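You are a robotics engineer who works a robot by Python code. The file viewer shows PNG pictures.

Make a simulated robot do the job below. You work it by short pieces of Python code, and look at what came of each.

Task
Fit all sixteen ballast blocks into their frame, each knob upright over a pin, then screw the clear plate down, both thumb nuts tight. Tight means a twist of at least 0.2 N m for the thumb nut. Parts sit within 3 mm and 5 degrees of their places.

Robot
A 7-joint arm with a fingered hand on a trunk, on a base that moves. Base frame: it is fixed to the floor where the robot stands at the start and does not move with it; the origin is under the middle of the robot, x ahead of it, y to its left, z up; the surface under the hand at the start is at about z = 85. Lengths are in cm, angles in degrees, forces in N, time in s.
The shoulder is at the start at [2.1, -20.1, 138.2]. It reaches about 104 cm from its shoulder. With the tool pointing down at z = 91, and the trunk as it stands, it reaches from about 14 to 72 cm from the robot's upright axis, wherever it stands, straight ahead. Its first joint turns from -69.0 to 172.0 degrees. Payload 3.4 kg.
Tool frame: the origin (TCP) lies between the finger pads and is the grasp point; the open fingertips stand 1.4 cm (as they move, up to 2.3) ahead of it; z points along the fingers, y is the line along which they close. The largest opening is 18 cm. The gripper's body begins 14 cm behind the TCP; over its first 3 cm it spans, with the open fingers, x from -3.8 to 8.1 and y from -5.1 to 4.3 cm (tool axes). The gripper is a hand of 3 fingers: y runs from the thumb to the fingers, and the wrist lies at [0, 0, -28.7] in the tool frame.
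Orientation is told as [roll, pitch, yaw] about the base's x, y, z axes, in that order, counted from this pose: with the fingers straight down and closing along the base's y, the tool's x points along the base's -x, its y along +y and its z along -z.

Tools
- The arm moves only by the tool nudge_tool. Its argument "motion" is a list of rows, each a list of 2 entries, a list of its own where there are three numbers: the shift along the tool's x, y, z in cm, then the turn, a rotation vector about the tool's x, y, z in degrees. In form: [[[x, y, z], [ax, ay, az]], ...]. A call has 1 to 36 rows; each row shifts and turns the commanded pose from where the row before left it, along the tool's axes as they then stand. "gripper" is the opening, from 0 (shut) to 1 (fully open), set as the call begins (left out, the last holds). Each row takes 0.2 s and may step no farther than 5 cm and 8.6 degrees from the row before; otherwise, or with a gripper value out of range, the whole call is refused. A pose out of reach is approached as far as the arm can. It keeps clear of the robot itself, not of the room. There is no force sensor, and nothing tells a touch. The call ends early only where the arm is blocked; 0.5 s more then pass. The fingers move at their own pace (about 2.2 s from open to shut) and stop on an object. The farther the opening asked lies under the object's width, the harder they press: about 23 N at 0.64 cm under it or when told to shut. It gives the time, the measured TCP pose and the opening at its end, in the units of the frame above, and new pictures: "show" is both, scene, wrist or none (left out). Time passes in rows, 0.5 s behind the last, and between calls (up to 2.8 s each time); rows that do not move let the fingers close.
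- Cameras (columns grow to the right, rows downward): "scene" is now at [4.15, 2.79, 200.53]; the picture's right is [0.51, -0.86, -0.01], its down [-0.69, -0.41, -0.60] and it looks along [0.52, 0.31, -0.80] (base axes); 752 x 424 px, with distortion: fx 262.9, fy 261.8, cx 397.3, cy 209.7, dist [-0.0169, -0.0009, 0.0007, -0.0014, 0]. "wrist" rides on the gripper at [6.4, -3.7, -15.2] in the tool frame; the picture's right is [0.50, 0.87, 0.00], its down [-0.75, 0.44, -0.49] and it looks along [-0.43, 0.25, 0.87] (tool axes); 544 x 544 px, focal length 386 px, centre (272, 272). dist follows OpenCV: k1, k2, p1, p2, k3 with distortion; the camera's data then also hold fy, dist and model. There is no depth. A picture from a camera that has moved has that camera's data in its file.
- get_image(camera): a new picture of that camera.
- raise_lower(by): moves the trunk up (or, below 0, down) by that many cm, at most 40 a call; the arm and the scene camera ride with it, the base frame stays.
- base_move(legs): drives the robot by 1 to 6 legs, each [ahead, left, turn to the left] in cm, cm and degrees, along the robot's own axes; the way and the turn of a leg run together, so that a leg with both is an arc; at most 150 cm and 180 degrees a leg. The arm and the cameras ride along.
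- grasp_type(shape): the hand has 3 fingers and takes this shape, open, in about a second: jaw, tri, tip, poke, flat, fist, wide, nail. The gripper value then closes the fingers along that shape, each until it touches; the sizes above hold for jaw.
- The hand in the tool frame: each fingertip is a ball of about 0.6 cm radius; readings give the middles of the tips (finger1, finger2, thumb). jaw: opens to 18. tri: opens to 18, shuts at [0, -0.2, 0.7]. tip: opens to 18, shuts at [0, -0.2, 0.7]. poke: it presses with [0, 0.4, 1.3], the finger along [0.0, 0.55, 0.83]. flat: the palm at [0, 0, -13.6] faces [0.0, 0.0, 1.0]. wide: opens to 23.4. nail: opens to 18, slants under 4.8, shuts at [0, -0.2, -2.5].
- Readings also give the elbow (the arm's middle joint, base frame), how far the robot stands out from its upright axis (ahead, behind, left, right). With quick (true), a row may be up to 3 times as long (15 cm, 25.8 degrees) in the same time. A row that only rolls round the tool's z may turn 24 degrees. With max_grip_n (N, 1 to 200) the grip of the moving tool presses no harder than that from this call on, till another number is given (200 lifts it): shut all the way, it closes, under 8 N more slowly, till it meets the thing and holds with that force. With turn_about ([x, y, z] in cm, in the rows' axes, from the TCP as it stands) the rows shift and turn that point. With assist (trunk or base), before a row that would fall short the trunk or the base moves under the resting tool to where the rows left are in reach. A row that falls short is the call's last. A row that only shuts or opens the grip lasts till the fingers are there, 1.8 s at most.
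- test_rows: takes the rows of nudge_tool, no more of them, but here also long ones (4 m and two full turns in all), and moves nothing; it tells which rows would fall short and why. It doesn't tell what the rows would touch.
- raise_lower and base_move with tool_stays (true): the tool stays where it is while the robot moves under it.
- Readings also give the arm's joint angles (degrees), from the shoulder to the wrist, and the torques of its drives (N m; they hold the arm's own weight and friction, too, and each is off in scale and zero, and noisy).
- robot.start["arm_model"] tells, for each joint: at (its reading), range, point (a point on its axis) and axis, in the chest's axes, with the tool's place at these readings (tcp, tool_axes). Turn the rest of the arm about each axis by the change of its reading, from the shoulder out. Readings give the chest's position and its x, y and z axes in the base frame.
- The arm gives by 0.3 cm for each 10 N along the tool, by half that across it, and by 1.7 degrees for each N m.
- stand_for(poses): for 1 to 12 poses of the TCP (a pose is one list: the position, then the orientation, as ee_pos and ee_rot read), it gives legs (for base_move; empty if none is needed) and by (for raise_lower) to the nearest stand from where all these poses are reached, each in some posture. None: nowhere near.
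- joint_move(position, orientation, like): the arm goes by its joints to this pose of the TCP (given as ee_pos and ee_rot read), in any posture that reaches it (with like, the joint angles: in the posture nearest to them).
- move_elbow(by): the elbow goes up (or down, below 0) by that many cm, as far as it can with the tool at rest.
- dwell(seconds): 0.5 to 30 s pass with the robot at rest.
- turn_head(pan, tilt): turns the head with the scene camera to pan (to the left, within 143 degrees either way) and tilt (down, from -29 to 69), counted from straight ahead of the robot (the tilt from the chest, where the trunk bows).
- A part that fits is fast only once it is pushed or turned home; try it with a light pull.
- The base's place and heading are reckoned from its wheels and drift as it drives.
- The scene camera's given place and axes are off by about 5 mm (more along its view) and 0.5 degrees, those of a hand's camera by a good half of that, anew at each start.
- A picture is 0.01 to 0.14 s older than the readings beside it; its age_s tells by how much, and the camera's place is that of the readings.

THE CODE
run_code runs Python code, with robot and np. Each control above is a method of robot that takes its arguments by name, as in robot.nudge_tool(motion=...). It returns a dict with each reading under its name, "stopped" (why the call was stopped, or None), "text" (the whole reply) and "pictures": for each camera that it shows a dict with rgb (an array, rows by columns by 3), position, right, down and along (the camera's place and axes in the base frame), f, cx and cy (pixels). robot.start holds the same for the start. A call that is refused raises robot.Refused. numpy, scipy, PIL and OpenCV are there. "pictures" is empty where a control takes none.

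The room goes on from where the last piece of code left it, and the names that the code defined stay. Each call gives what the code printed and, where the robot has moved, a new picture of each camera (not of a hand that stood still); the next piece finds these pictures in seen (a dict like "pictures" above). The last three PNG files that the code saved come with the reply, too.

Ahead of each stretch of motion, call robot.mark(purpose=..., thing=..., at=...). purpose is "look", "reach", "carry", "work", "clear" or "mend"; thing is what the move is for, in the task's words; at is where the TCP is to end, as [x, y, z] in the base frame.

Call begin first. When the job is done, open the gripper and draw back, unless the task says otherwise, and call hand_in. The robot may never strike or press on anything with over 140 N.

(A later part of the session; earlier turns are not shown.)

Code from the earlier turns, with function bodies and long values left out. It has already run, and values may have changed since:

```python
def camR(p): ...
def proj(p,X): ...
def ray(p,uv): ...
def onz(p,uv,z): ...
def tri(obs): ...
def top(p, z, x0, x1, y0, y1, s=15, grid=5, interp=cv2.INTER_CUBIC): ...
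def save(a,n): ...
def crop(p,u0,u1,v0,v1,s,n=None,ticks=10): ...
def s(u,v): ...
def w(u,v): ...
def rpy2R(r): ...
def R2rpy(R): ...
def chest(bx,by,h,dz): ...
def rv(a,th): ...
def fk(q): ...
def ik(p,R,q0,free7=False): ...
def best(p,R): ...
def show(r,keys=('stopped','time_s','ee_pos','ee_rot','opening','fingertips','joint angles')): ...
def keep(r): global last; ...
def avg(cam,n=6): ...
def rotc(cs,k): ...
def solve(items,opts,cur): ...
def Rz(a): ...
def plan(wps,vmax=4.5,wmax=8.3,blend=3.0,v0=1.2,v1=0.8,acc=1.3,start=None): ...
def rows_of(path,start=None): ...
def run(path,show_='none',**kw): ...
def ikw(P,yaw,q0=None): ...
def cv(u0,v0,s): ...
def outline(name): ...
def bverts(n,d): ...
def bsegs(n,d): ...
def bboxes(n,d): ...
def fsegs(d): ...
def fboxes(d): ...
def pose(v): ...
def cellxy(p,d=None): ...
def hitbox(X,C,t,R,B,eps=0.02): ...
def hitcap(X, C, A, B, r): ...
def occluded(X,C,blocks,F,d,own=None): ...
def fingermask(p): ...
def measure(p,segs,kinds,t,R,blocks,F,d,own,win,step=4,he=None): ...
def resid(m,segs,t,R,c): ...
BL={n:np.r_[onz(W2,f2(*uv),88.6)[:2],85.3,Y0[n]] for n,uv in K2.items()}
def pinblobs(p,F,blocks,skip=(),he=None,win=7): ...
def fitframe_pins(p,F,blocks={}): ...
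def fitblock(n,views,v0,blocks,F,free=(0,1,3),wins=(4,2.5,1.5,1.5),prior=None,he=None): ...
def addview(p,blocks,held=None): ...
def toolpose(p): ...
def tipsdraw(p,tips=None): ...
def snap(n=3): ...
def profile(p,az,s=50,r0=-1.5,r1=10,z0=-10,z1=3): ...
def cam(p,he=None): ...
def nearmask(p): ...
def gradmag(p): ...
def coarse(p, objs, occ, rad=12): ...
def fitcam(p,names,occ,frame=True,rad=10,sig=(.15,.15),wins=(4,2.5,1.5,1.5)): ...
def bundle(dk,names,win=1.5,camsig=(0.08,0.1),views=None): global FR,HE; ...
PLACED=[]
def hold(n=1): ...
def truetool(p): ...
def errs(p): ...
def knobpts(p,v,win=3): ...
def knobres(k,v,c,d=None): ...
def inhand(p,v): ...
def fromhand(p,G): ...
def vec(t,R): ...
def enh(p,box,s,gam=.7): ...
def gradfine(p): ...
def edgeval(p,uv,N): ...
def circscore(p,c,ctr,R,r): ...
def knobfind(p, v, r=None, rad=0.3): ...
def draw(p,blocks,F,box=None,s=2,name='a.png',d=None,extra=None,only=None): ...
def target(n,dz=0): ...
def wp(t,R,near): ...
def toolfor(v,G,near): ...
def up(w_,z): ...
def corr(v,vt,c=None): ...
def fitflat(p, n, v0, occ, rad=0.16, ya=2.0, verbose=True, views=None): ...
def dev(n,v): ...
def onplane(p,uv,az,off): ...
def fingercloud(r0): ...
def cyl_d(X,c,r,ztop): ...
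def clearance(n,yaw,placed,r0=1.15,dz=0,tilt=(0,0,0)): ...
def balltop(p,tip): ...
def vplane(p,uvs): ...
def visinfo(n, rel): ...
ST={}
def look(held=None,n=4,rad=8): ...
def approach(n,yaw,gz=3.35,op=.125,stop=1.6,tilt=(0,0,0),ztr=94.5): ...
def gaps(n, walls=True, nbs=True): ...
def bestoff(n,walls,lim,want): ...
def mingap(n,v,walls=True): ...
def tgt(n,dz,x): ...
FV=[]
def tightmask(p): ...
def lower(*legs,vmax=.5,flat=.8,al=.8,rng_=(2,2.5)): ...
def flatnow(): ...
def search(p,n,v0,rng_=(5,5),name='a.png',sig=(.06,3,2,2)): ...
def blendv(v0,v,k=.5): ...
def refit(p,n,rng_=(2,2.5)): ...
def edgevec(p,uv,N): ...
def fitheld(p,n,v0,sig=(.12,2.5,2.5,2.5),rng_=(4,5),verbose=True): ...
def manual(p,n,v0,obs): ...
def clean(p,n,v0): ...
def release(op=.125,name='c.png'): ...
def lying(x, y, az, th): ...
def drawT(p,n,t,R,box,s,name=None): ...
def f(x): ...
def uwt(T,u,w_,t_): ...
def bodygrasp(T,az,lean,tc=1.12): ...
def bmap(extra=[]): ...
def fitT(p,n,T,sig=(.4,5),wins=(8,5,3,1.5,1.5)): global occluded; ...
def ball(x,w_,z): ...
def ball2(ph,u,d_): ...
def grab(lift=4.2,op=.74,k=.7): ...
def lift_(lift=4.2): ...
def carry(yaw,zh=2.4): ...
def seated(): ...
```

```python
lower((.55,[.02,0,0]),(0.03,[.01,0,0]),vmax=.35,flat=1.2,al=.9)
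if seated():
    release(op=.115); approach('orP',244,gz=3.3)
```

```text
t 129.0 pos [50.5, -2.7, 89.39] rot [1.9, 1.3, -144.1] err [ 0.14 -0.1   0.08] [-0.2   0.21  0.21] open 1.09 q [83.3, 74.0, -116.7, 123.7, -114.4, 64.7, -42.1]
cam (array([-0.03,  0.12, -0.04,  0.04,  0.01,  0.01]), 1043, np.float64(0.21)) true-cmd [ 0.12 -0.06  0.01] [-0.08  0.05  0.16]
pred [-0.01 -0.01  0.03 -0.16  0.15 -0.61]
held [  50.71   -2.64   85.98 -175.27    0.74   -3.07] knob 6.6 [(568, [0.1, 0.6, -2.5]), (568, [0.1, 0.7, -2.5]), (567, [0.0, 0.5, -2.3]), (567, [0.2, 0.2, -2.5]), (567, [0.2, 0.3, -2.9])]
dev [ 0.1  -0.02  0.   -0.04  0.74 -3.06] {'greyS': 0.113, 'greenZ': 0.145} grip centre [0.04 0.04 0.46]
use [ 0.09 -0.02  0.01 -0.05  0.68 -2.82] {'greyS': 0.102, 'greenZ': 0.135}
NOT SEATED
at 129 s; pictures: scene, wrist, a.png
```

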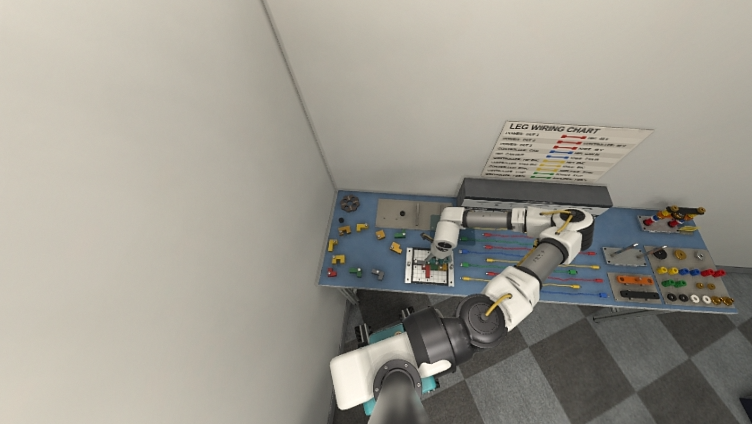

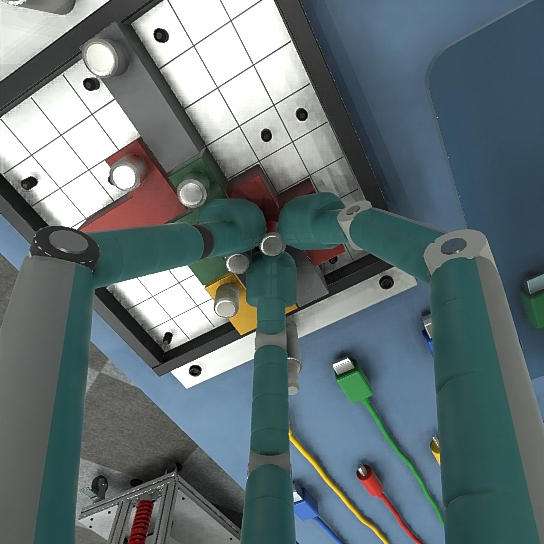

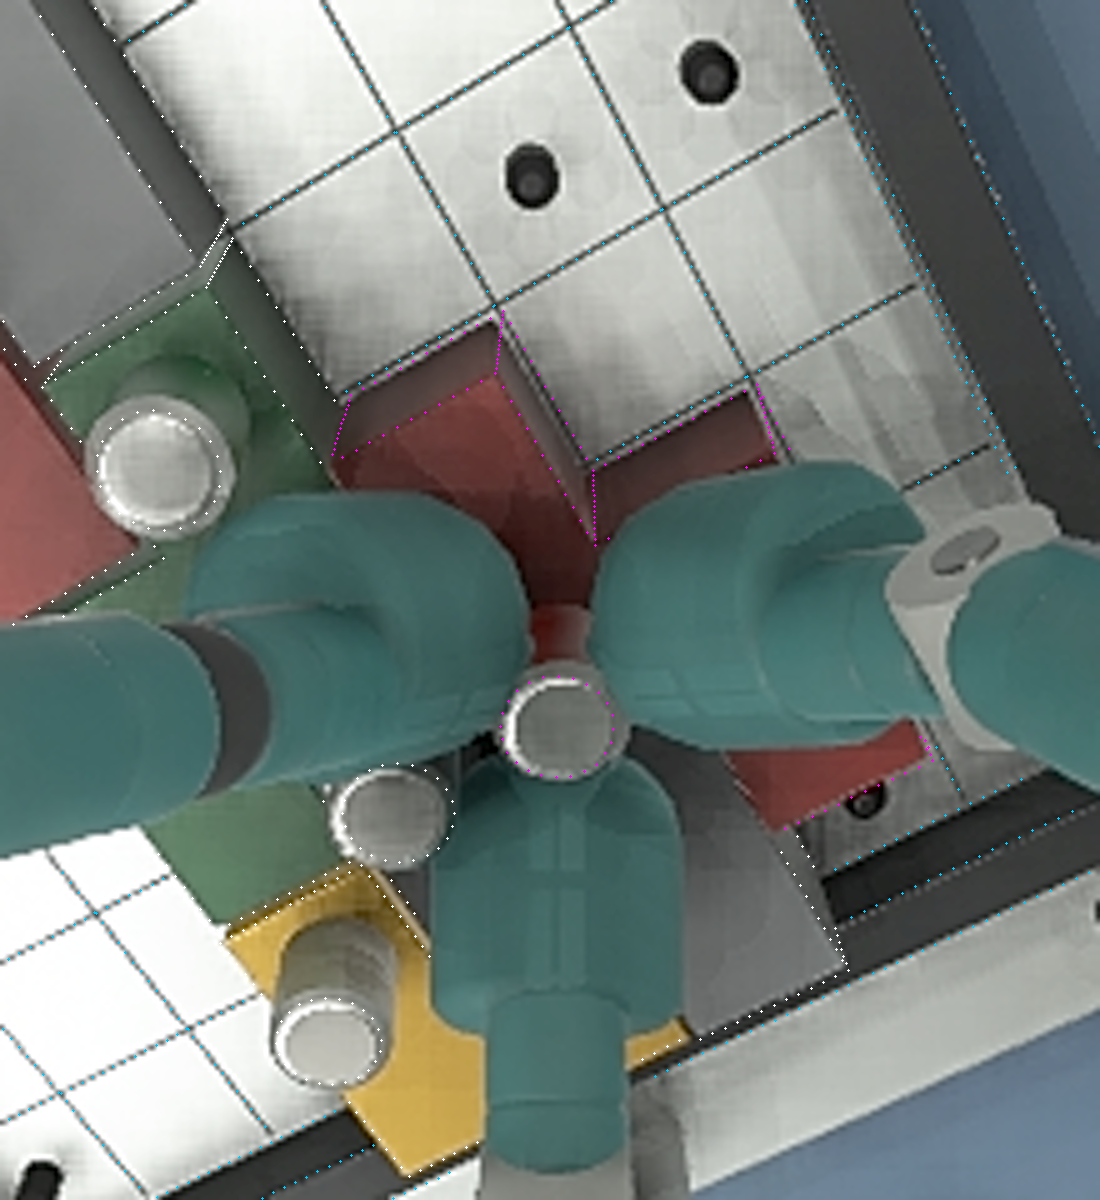

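```python
ST['v']=np.r_[tgt('redS',0,[-.01,-.01,-.1]),0,0]
def seated():
    d_=dev(ST['n'],ST['v']); ok=d_[2]<.2 and np.hypot(*d_[4:])<3.5; print('seated' if ok else 'NOT SEATED'); return ok
release(op=.115); approach('orP',244,gz=3.3)
```

```text
flat [-0.02 -0.04  0.   -0.5 ] 155 {'greyS': -0.015, 'greenZ': 0.033}
t 130.2 pos [50.47, -2.72, 89.41] rot [1.9, 1.3, -144.1] err [ 0.11 -0.12  0.1 ] [-0.2   0.21  0.21] open 2.07 q [83.3, 74.0, -116.7, 123.7, -114.4, 64.8, -42.1]
cam (array([-0.03,  0.12, -0.03,  0.04,  0.03,  0.03]), 1069, np.float64(0.23)) true-cmd [ 0.09 -0.07  0.03] [-0.13  0.03  0.14]
placed [-0.01 -0.03  0.   -0.73] 151 {'greyS': -0.018, 'greenZ': 0.044}
t 132.6 pos [53.4, 17.52, 90.09] rot [-0.1, -0.1, -115.8] err [ 0.01 -0.13  0.01] [-0.05  0.13  0.2 ] open 2.21 q [83.8, 42.5, -110.7, 104.4, -101.6, 67.4, -61.5]
cam (array([-0.02, -0.08, -0.06,  0.01,  0.04, -0.03]), 677, np.float64(0.27)) true-cmd [0.06 0.02 0.02] [0.   0.01 0.08]
block moved by [-0.01 -0.    0.    0.46] 151
to go [-0.07 -0.02 -1.62]
at 133 s; pictures: scene, wrist, c.png, a.png
```

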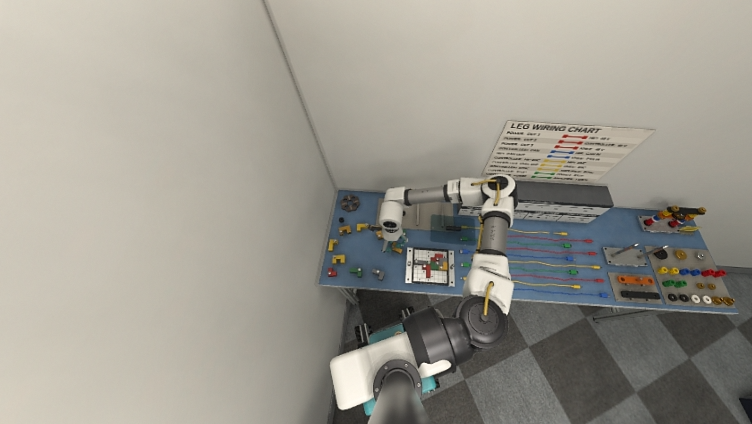

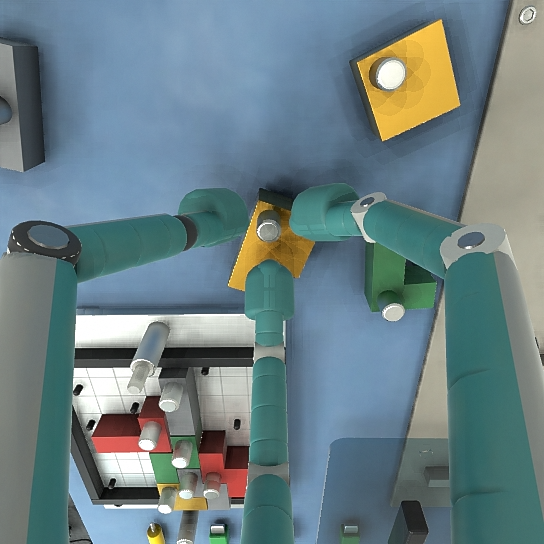

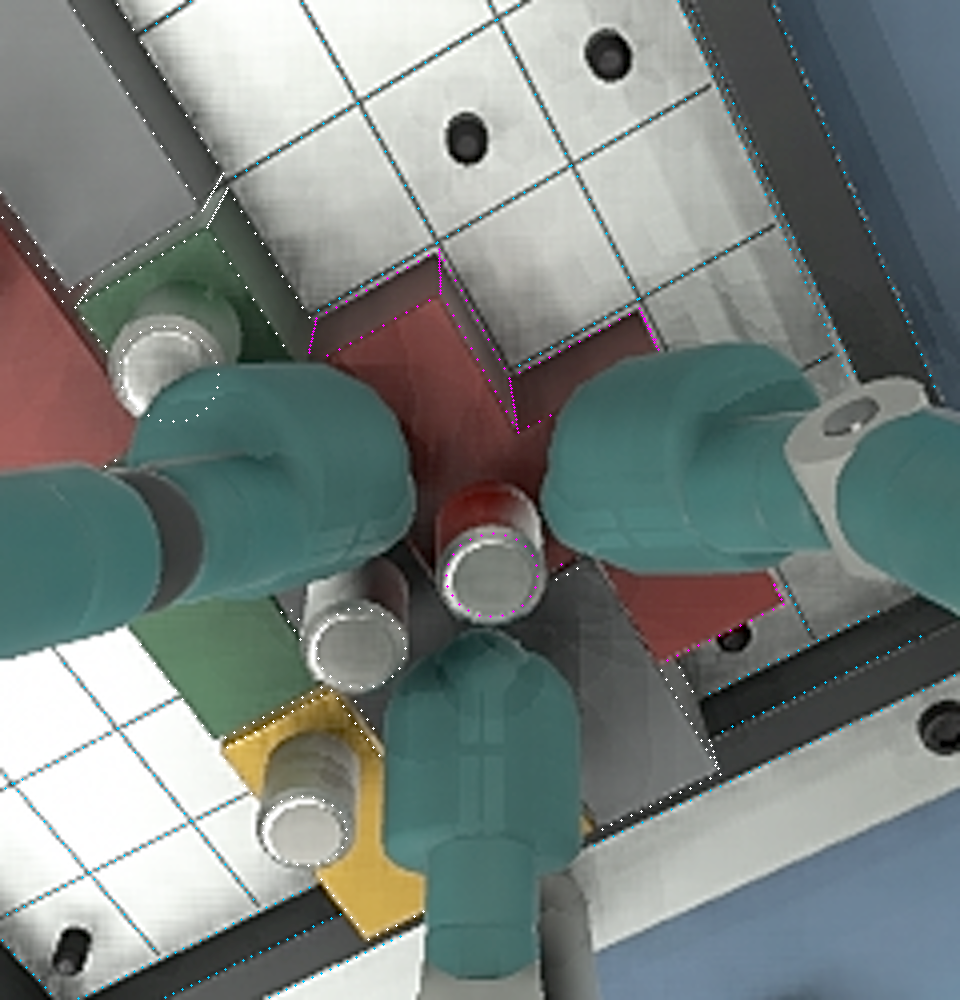

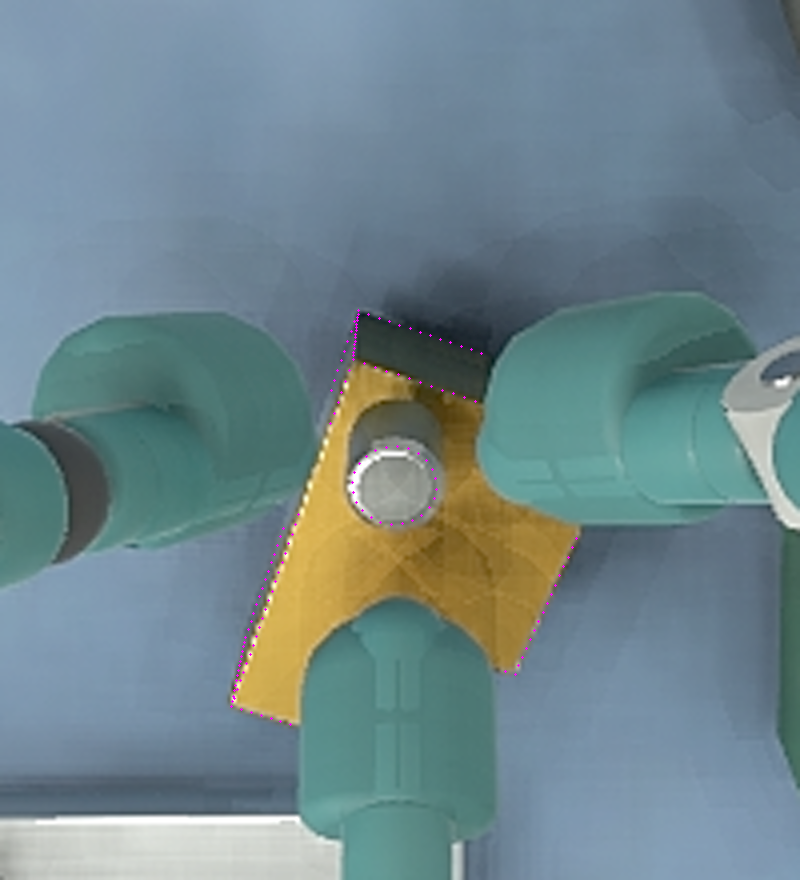

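```python
grab(op=.68,k=.8)
```

```text
t 133.6 pos [53.31, 17.66, 88.41] rot [-0.1, 0.0, -115.9] err [-0.02  0.03 -0.05] [0.04 0.09 0.1 ] open 2.22 q [82.2, 41.8, -111.1, 103.1, -102.8, 66.1, -61.4]
t 135.0 pos [53.41, 17.66, 88.4] rot [-0.1, 0.0, -115.9] err [ 0.08  0.03 -0.06] [0.04 0.09 0.1 ] open 1.19 q [82.2, 41.8, -111.1, 103.1, -102.9, 66.1, -61.5]
[[0.77, 0.54, 0.56], [-0.93, 0.49, 0.53], [0.02, -0.87, 0.61]]
knob top in hand [-0.12  0.06 -0.01]
t 136.5 pos [53.4, 17.67, 92.68] rot [-0.1, 0.2, -115.9] err [0.07 0.04 0.02] [0.22 0.   0.1 ] open 1.18 q [85.6, 43.5, -109.3, 106.5, -100.2, 69.6, -61.3]
[[0.77, 0.54, 0.56], [-0.93, 0.49, 0.53], [0.02, -0.87, 0.61]]
cam (array([ 0.01, -0.04, -0.03, -0.03,  0.02,  0.07]), 655, np.float64(0.28)) true-cmd [-0.    0.09 -0.07] [ 0.21 -0.    0.02]
held [ 53.25  17.89  89.3  -16.14   5.83   4.55] knob 6.1 [(436, [-0.7, 5.8, 4.6]), (436, [-0.5, 6.1, 4.8]), (436, [-0.6, 6.1, 4.7]), (436, [-0.5, 6.1, 4.8]), (435, [-0.5, 6.0, 4.6])]
grip centre [-0.04  0.18  0.51]
at 137 s; pictures: scene, wrist, b.png
```

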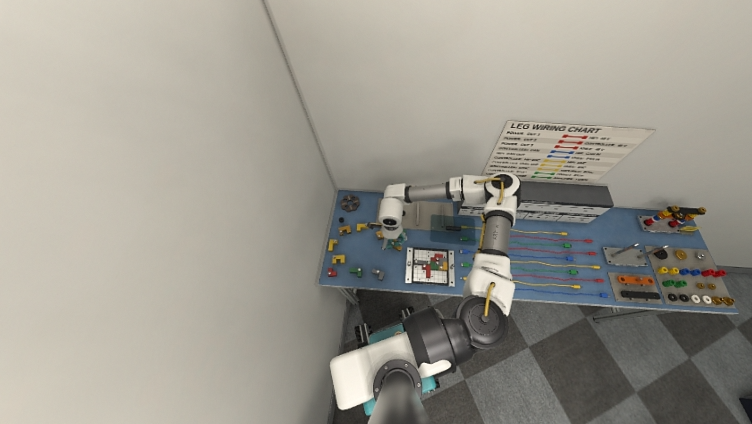

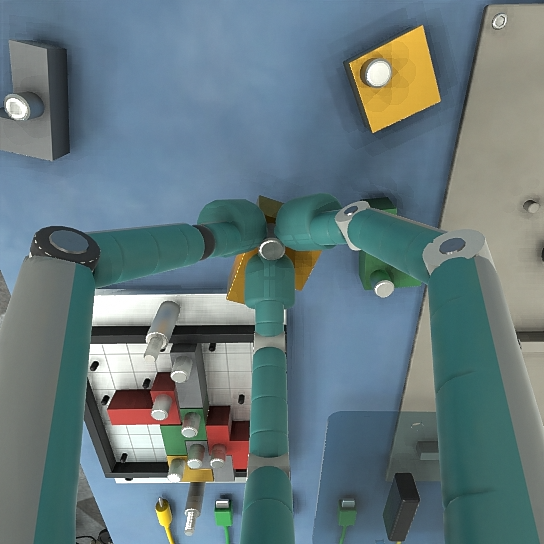

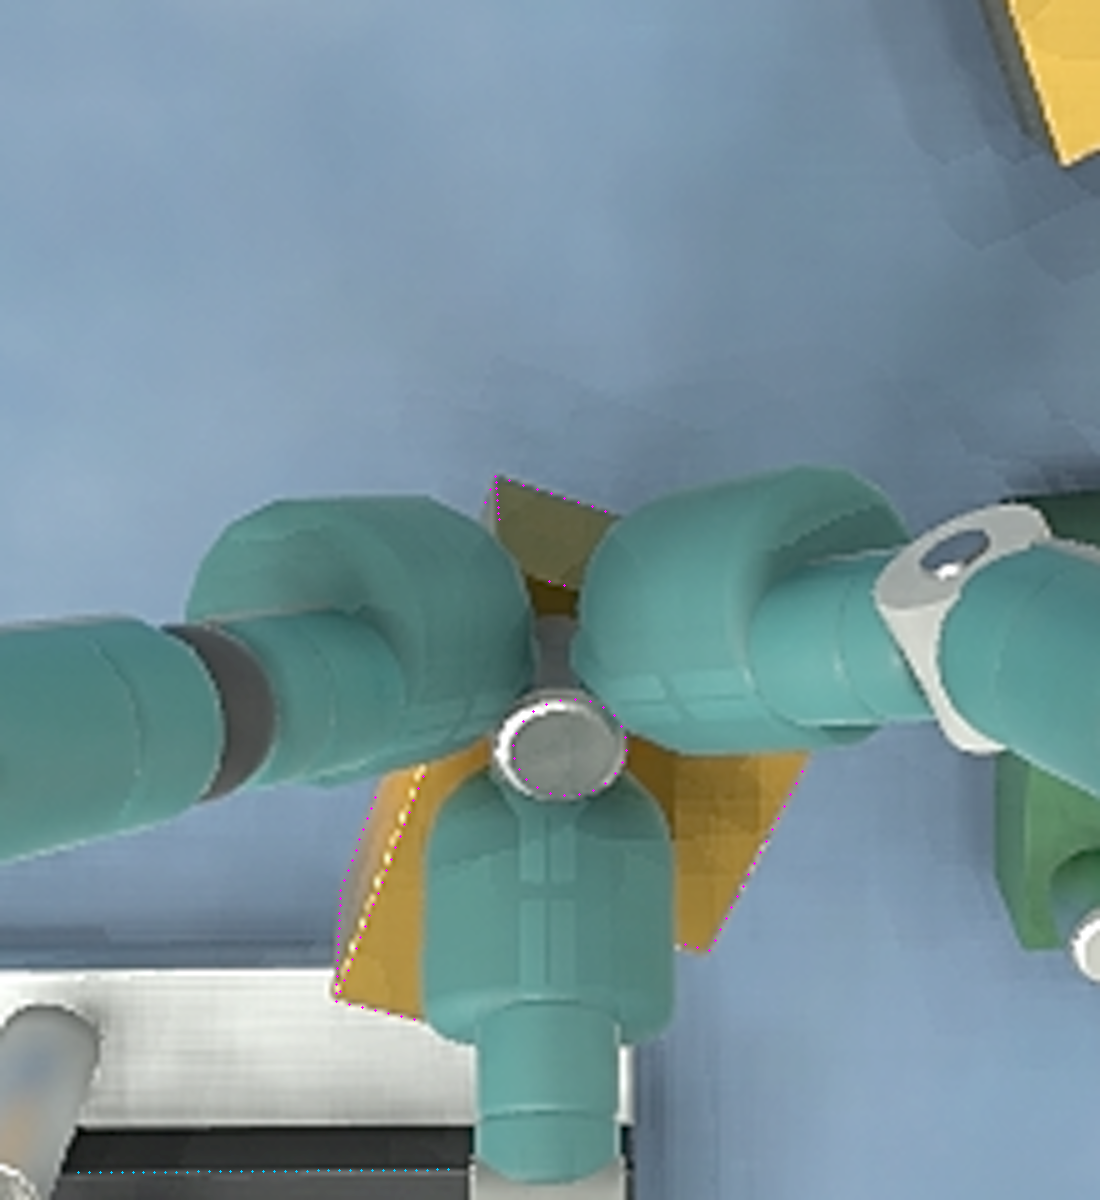

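```python
carry(85)
```

```text
entry [ 0.16  0.07 -0.28] 0.178 final [ 0.07  0.01 -0.41] 0.091
hand (array([52.49,  1.11, 91.66]), np.float64(84.65571752606306), array([3.66, 6.24, 0.  ])) finger room 0.59
t 142.0 pos [52.62, 1.0, 91.77] rot [6.9, -2.9, 84.7] err [ 0.13 -0.11  0.11] [-0.12  0.35  0.24] open 1.19 q [78.4, 72.4, -106.5, 114.2, -97.9, 65.6, 75.0]
[[0.77, 0.54, 0.56], [-0.93, 0.49, 0.53], [0.02, -0.87, 0.61]]
cam (array([-0.06,  0.06, -0.04, -0.1 ,  0.06,  0.11]), 1002, np.float64(0.25)) true-cmd [ 0.06 -0.05 -0.03] [-0.33  0.43  0.21]
pred [ 0.19 -0.    2.37 -0.07 -0.33  0.42]
held [  52.31    1.05   88.38 -175.18   -2.35    1.45] knob 7.1 [(390, [0.1, -2.0, 1.0]), (389, [-0.0, -1.7, 1.1]), (386, [0.0, -1.8, 1.2]), (385, [-0.3, -1.7, 1.6]), (384, [-0.3, -1.7, 1.5])]
dev [ 0.19 -0.08  2.41  0.04 -2.35  1.45] {'greenZ': 0.25, 'redS': 0.028, 'greyI': 0.207} grip centre [-0.06  0.12  0.48]
use [ 0.19 -0.04  2.39 -0.01 -1.34  0.94] {'greenZ': 0.247, 'redS': 0.069, 'greyI': 0.206}
at 142 s; pictures: scene, wrist, a.png
```

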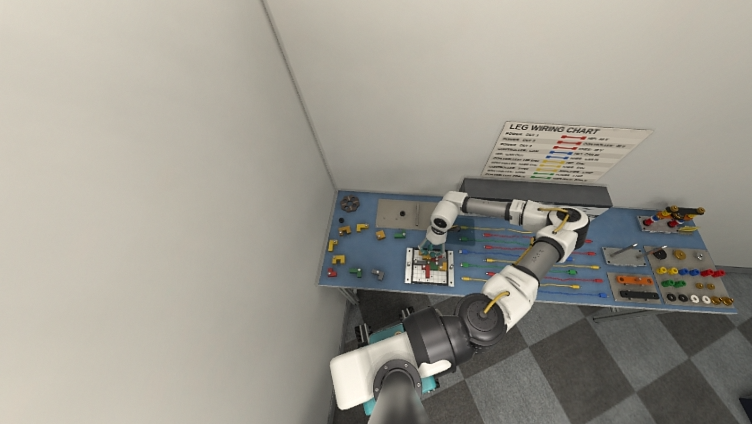

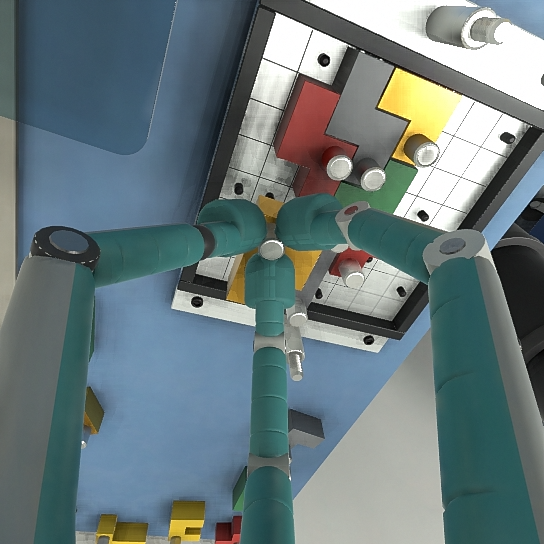

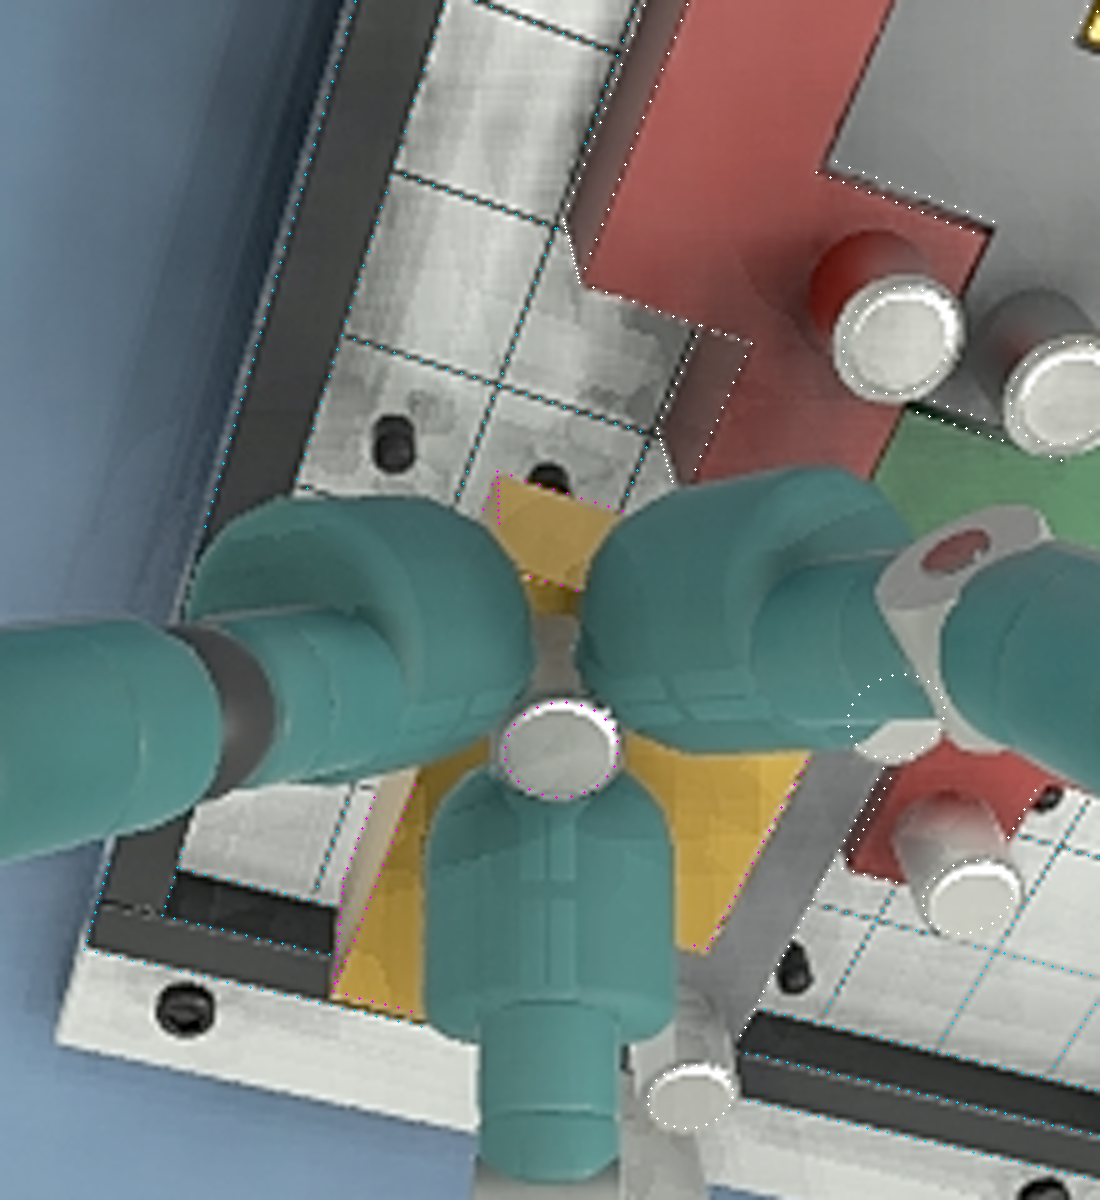

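```python
def blendv(v0,v,k=.35):
    d_=v-v0; d_[3]=(d_[3]+180)%360-180
    if abs(d_[3])>1.5 or np.abs(d_[4:]).max()>3: k=.85
    return v0+k*d_
lower((2.15,[.18,.12,-.2]),(1.7,[.17,.1,-.2]),(.8,[.05,0,0]),al=.6,vmax=.45,flat=2)
```

```text
t 143.5 pos [52.58, 1.0, 89.98] rot [6.8, -2.9, 84.8] err [ 0.21 -0.12 -0.08] [-0.13  0.25  0.32] open 1.16 q [76.7, 71.3, -106.9, 113.0, -99.0, 63.8, 75.2]
cam (array([ 0.03, -0.1 ,  0.02, -0.17,  0.01,  0.09]), 983, np.float64(0.27)) true-cmd [ 0.09  0.03 -0.  ] [-0.32  0.36  0.24]
pred [ 0.12  0.05  0.81  0.03 -1.33  0.87]
held [  52.23    1.16   86.84 -174.77   -0.67    2.16] knob 6.9 [(421, [0.4, 0.7, 1.3]), (418, [0.5, 0.4, 1.1]), (416, [0.3, 0.7, 1.5]), (416, [0.3, 0.7, 1.6]), (416, [0.3, 0.6, 1.3])]
dev [ 0.12  0.04  0.86  0.45 -0.67  2.16] {'greenZ': 0.179, 'redS': 0.129, 'greyI': 0.117} grip centre [-0.01  0.08  0.44]
use [ 0.12  0.05  0.83  0.18 -1.1   1.32] {'greenZ': 0.175, 'redS': 0.152, 'greyI': 0.126}
at 144 s; pictures: scene, wrist, a.png
```

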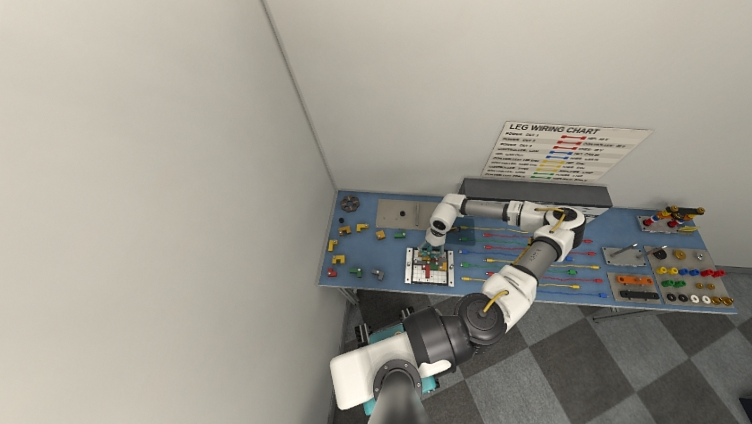

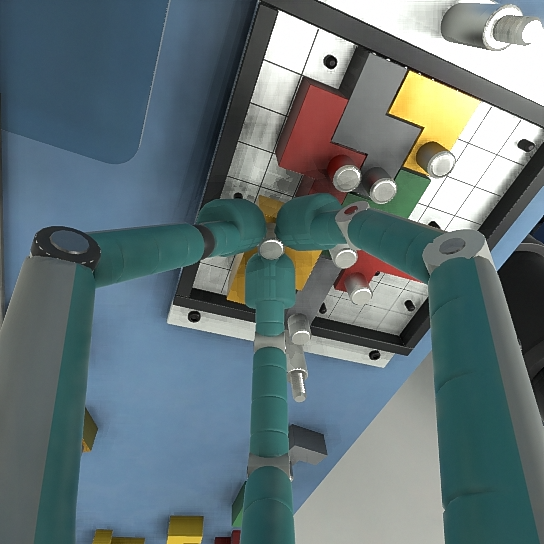

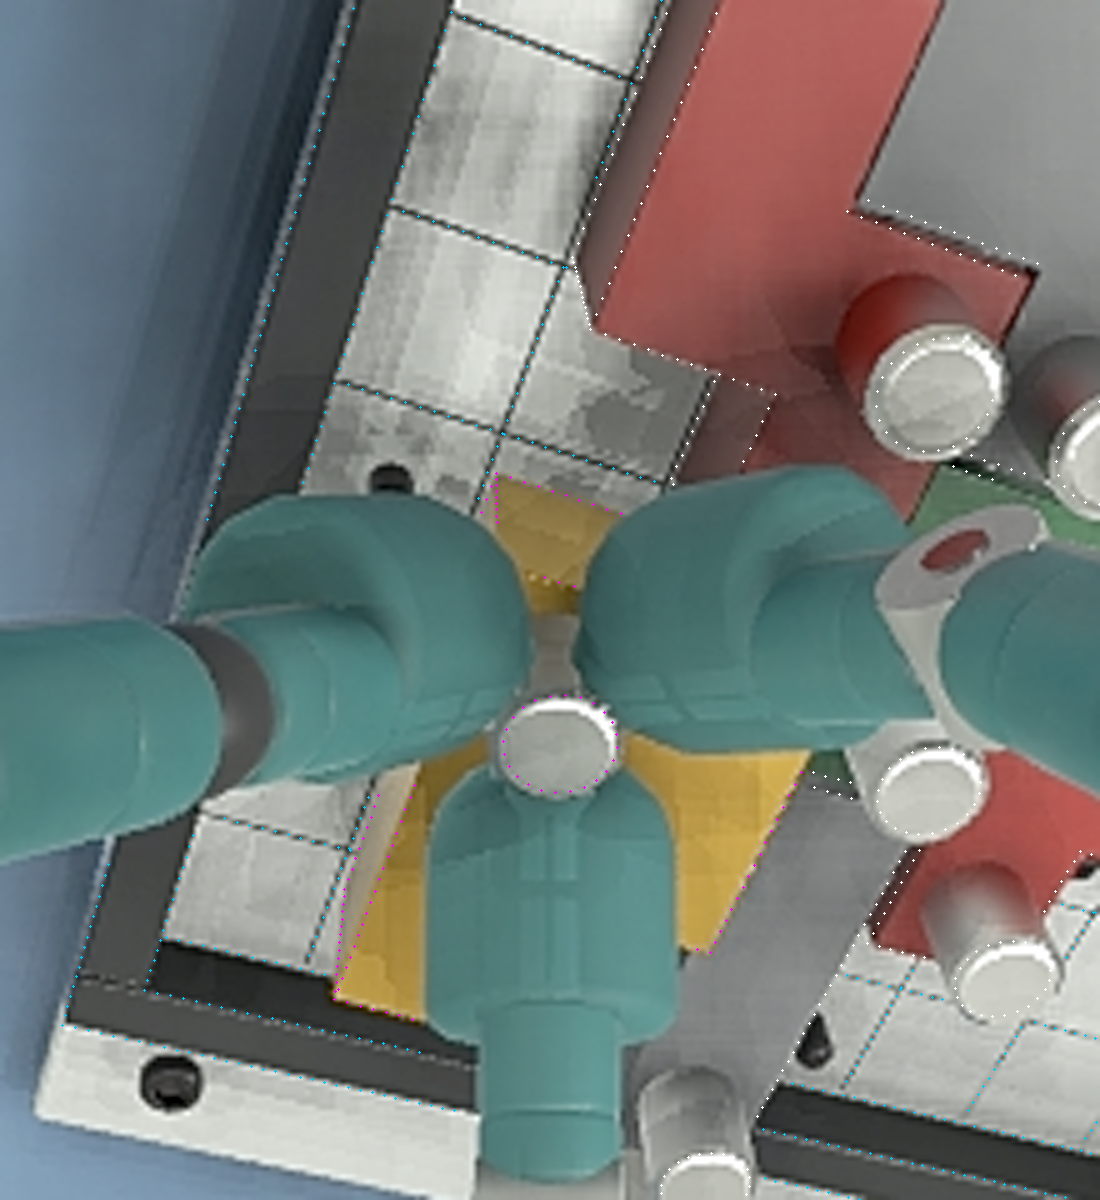

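```python
lower((.55,[.035,-.01,0]),(0.03,[.03,-.015,0]),vmax=.35,flat=1,al=.9); flatnow()
```

```text
t 144.5 pos [52.39, 0.99, 89.33] rot [5.7, -4.3, 84.7] err [ 0.17 -0.    0.07] [0.06 0.35 0.33] open 1.17 q [75.7, 72.3, -107.1, 113.9, -101.1, 61.3, 75.7]
cam (array([-0.01, -0.01, -0.01, -0.05,  0.03,  0.12]), 956, np.float64(0.3)) true-cmd [0.13 0.09 0.05] [-0.11  0.37  0.39]
pred [0.08 0.06 0.09 0.15 0.21 0.01]
held [  52.21    1.13   86.09 -175.58   -0.74    0.34] knob 6.9 [(448, [-0.5, -0.9, 0.3]), (446, [-0.4, -0.9, 0.4]), (446, [-0.5, -0.8, 0.6]), (444, [-0.4, -1.2, 0.8]), (442, [-0.6, -0.8, 0.5])]
dev [ 0.1   0.01  0.11 -0.36 -0.74  0.34] {'greenZ': 0.147, 'redS': 0.138, 'greyI': 0.117} grip centre [-0.04  0.09  0.44]
use [ 0.09  0.04  0.1  -0.03 -0.12  0.12] {'greenZ': 0.142, 'redS': 0.155, 'greyI': 0.101}
flat [ 0.09  0.1   0.   -0.15] 111 {'greenZ': 0.14, 'redS': 0.214, 'greyI': 0.103}
at 145 s; pictures: scene, wrist, a.png
```

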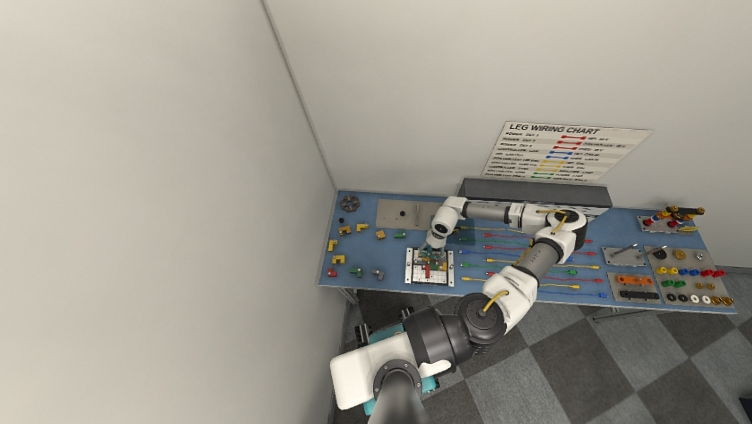

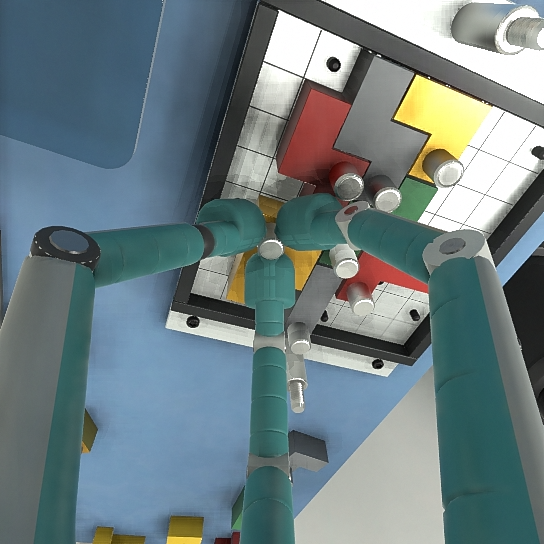

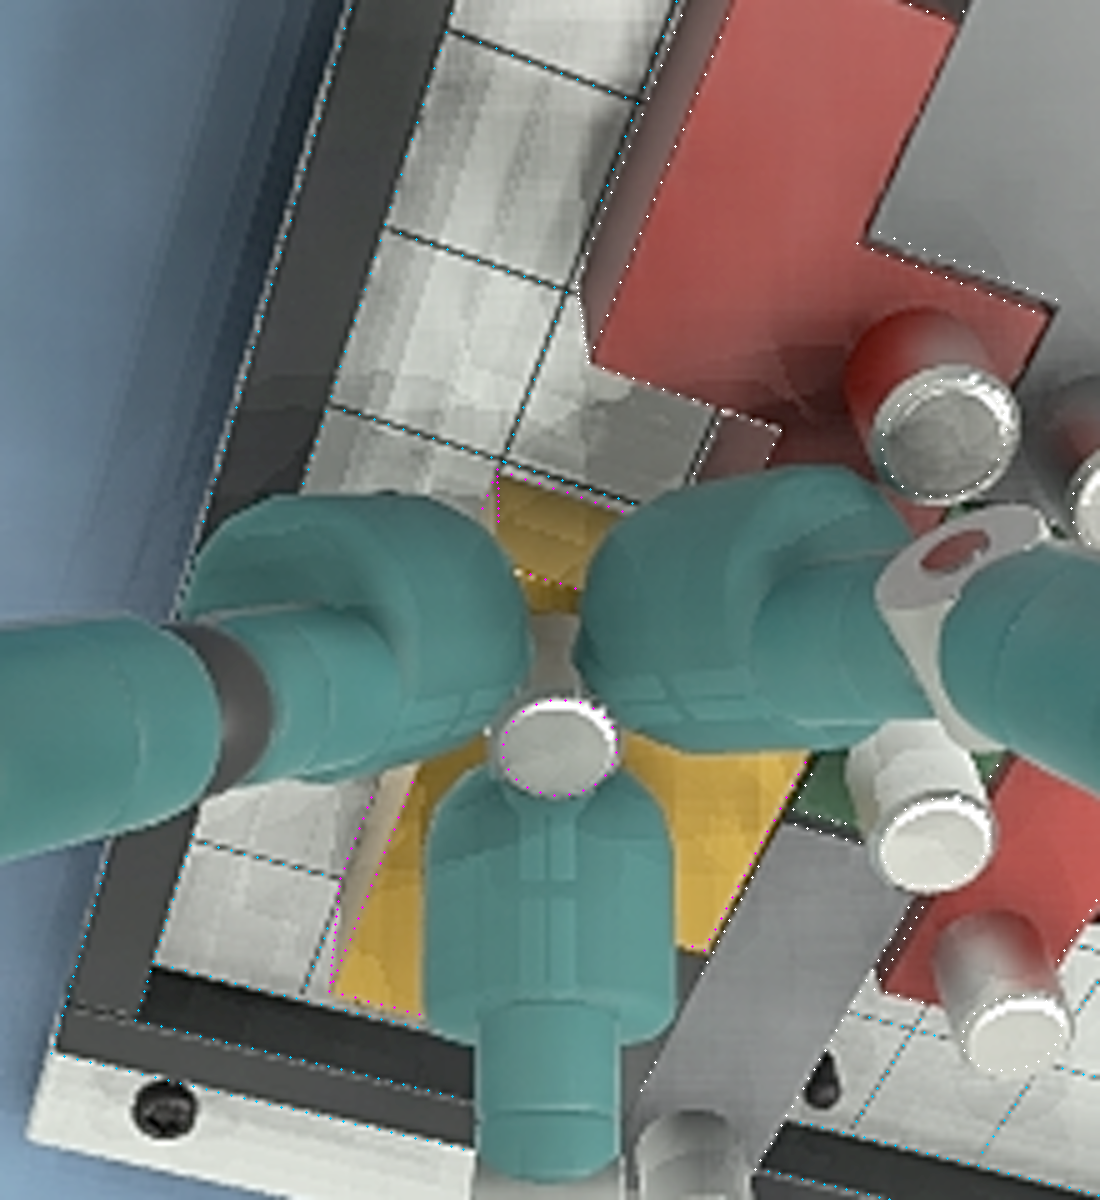

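```python
lower((0.0,[.015,-.03,0]),vmax=.35,flat=1.5,al=1)
if seated():
    release(); approach('greyL',81,gz=3.4)
```

```text
t 145.0 pos [52.23, 1.01, 89.29] rot [5.7, -4.3, 84.7] err [0.07 0.09 0.13] [0.06 0.35 0.31] open 1.17 q [75.5, 72.4, -107.2, 113.9, -101.2, 61.2, 75.7]
cam (array([-0.05, -0.14,  0.07, -0.13,  0.04,  0.03]), 963, np.float64(0.3)) true-cmd [0.12 0.08 0.04] [-0.1   0.35  0.39]
pred [ 0.01 -0.04 -0.02 -0.   -0.11  0.1 ]
held [  52.2     1.03   86.05 -175.57    0.12   -0.65] knob 6.9 [(457, [-0.3, 0.2, -0.8]), (455, [-0.4, 0.3, -0.6]), (455, [-0.3, 0.2, -0.6]), (455, [-0.3, 0.2, -0.6]), (450, [0.1, -0.3, 0.9])]
dev [ 0.08 -0.1   0.08 -0.35  0.12 -0.65] {'greenZ': 0.135, 'redS': 0.03, 'greyI': 0.104} grip centre [0.01 0.08 0.36]
use [ 0.04 -0.06  0.02 -0.12 -0.03 -0.16] {'greenZ': 0.089, 'redS': 0.058, 'greyI': 0.051}
seated
flat [ 0.07 -0.07  0.    0.11] 94 {'greenZ': 0.13, 'redS': 0.038, 'greyI': 0.085}
t 146.7 pos [52.28, 0.95, 89.23] rot [5.7, -4.4, 84.7] err [0.12 0.03 0.07] [0.16 0.34 0.31] open 2.23 q [75.5, 72.4, -107.2, 113.9, -101.2, 61.1, 75.6]
cam (array([-0.  ,  0.07, -0.01, -0.11,  0.04,  0.03]), 969, np.float64(0.32)) true-cmd [0.06 0.11 0.05] [-0.03  0.4   0.4 ]
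placed [ 0.04 -0.09  0.    0.34] 156 {'greenZ': 0.094, 'redS': 0.009, 'greyI': 0.037}
t 149.3 pos [41.1, 21.97, 90.21] rot [0.2, 0.3, 81.2] err [-0.02 -0.05  0.03] [-0.27  0.24  0.2 ] open 2.19 q [76.8, 31.8, -105.2, 114.0, -109.9, 75.2, 122.6]
cam (array([ 0.01,  0.03, -0.06, -0.08, -0.01, -0.01]), 253, np.float64(0.28)) true-cmd [-0.08 -0.07  0.07] [-0.21  0.21  0.14]
block moved by [-0.    0.    0.   -0.34] 142
to go [ 0.08  0.07 -1.67]
at 149 s; pictures: scene, wrist, c.png, a.png
```

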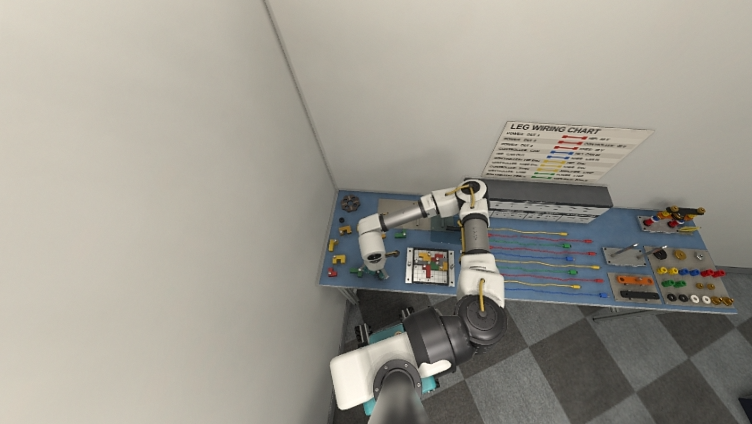

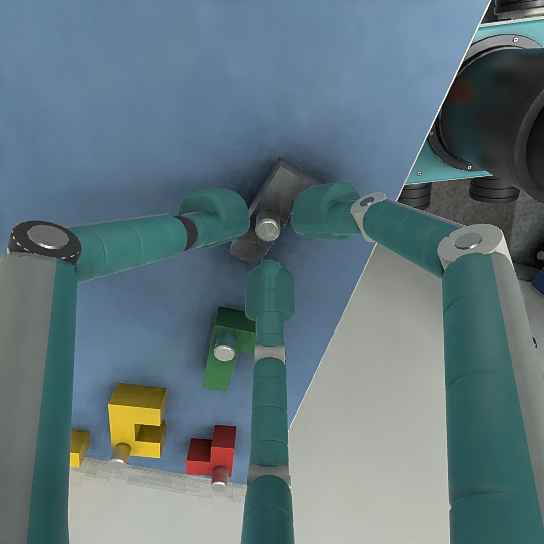

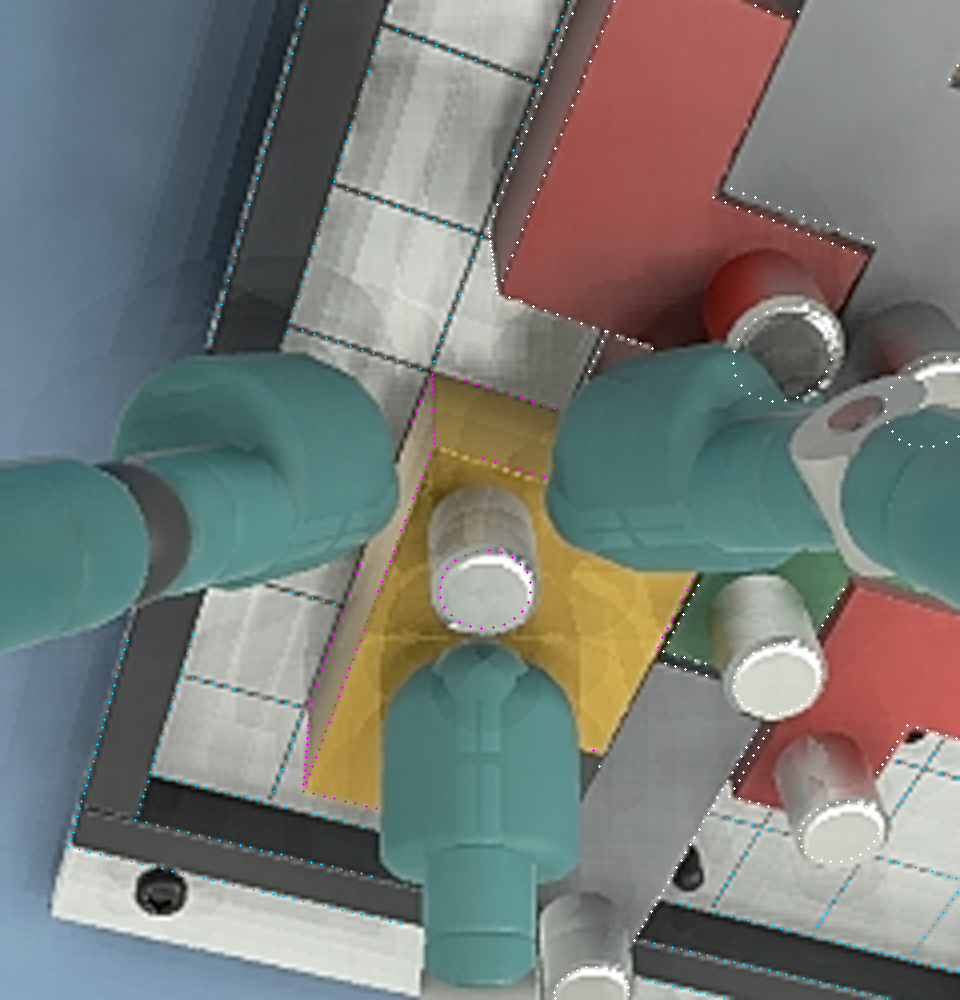

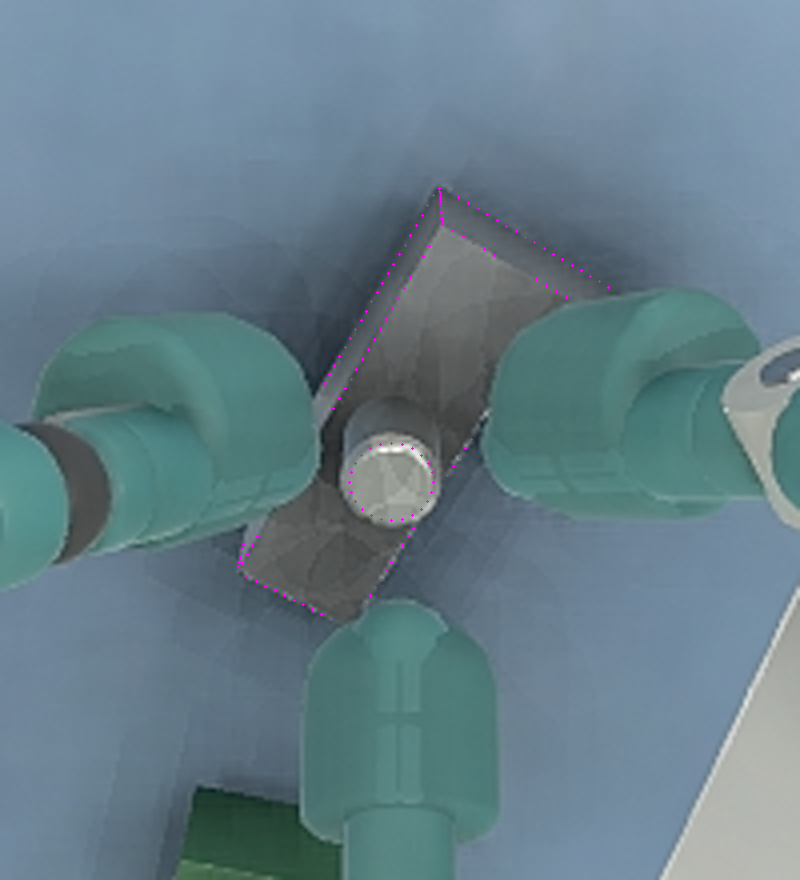

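```python
def refit_placed(views,names=None,held=None):
    for m in (names or PLACED):
        occ={a:BL[a] for a in PLACED}
        if held: occ.update(held)
        v,k=fitflat(views[0],m,BL[m],occ,rad=.08,ya=.9,views=views)
        print(m,dev(m,BL[m])[[0,1,3]],'->',dev(m,v)[[0,1,3]],k)
        if k>60: BL[m]=v
refit_placed([FV[-1]],['redS','greyS','orV','greyI','greenZ'])
grab(k=.8)
```

```text
redS [-0.01 -0.03 -0.73] -> [-0.03 -0.03 -0.56] 153
greyS [ 0.08 -0.08 -0.27] -> [ 0.05 -0.02 -0.14] 107
orV [ 0.02 -0.05  1.59] -> [ 0.03 -0.06  1.41] 101
greyI [0.07 0.05 0.12] -> [0.06 0.1  0.32] 43
greenZ [ 0.04 -0.02  0.31] -> [ 0.07 -0.01  0.1 ] 45
t 150.5 pos [41.07, 22.09, 88.58] rot [0.2, 0.2, 81.2] err [-0.12  0.01  0.07] [-0.17  0.23  0.2 ] open 2.19 q [75.2, 31.2, -105.8, 112.3, -111.4, 74.2, 122.1]
t 151.6 pos [41.08, 22.09, 88.53] rot [0.2, 0.2, 81.2] err [-0.11  0.01  0.02] [-0.17  0.23  0.2 ] open 1.11 q [75.2, 31.2, -105.8, 112.2, -111.5, 74.1, 122.1]
[[0.91, 0.6, 0.72], [-0.8, 0.38, 0.53], [0.05, -1.02, 0.59]]
knob top in hand [ 0.09 -0.03  0.09]
t 153.2 pos [41.1, 21.94, 92.66] rot [0.2, 0.2, 81.2] err [-0.09 -0.14 -0.05] [-0.17  0.23  0.2 ] open 1.19 q [79.1, 32.0, -104.0, 115.7, -107.4, 76.9, 123.0]
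[[0.88, 0.47, 0.7], [-0.8, 0.42, 0.54], [0.01, -0.92, 0.59]]
cam (array([ 0.01,  0.02,  0.05, -0.04,  0.05, -0.04]), 173, np.float64(0.26)) true-cmd [-0.08  0.03  0.14] [-0.21  0.27  0.25]
held [ 41.28  22.03  89.49 -10.45   1.01  -3.43] knob 6.7 [(278, [-1.3, 1.0, -3.4]), (278, [-1.4, 0.9, -3.5]), (277, [-1.3, 1.1, -3.2]), (277, [-1.3, 1.1, -3.2]), (276, [-1.1, 1.2, -3.2])]
grip centre [ 0.12 -0.02  0.48]
at 153 s; pictures: scene, wrist, b.png
```

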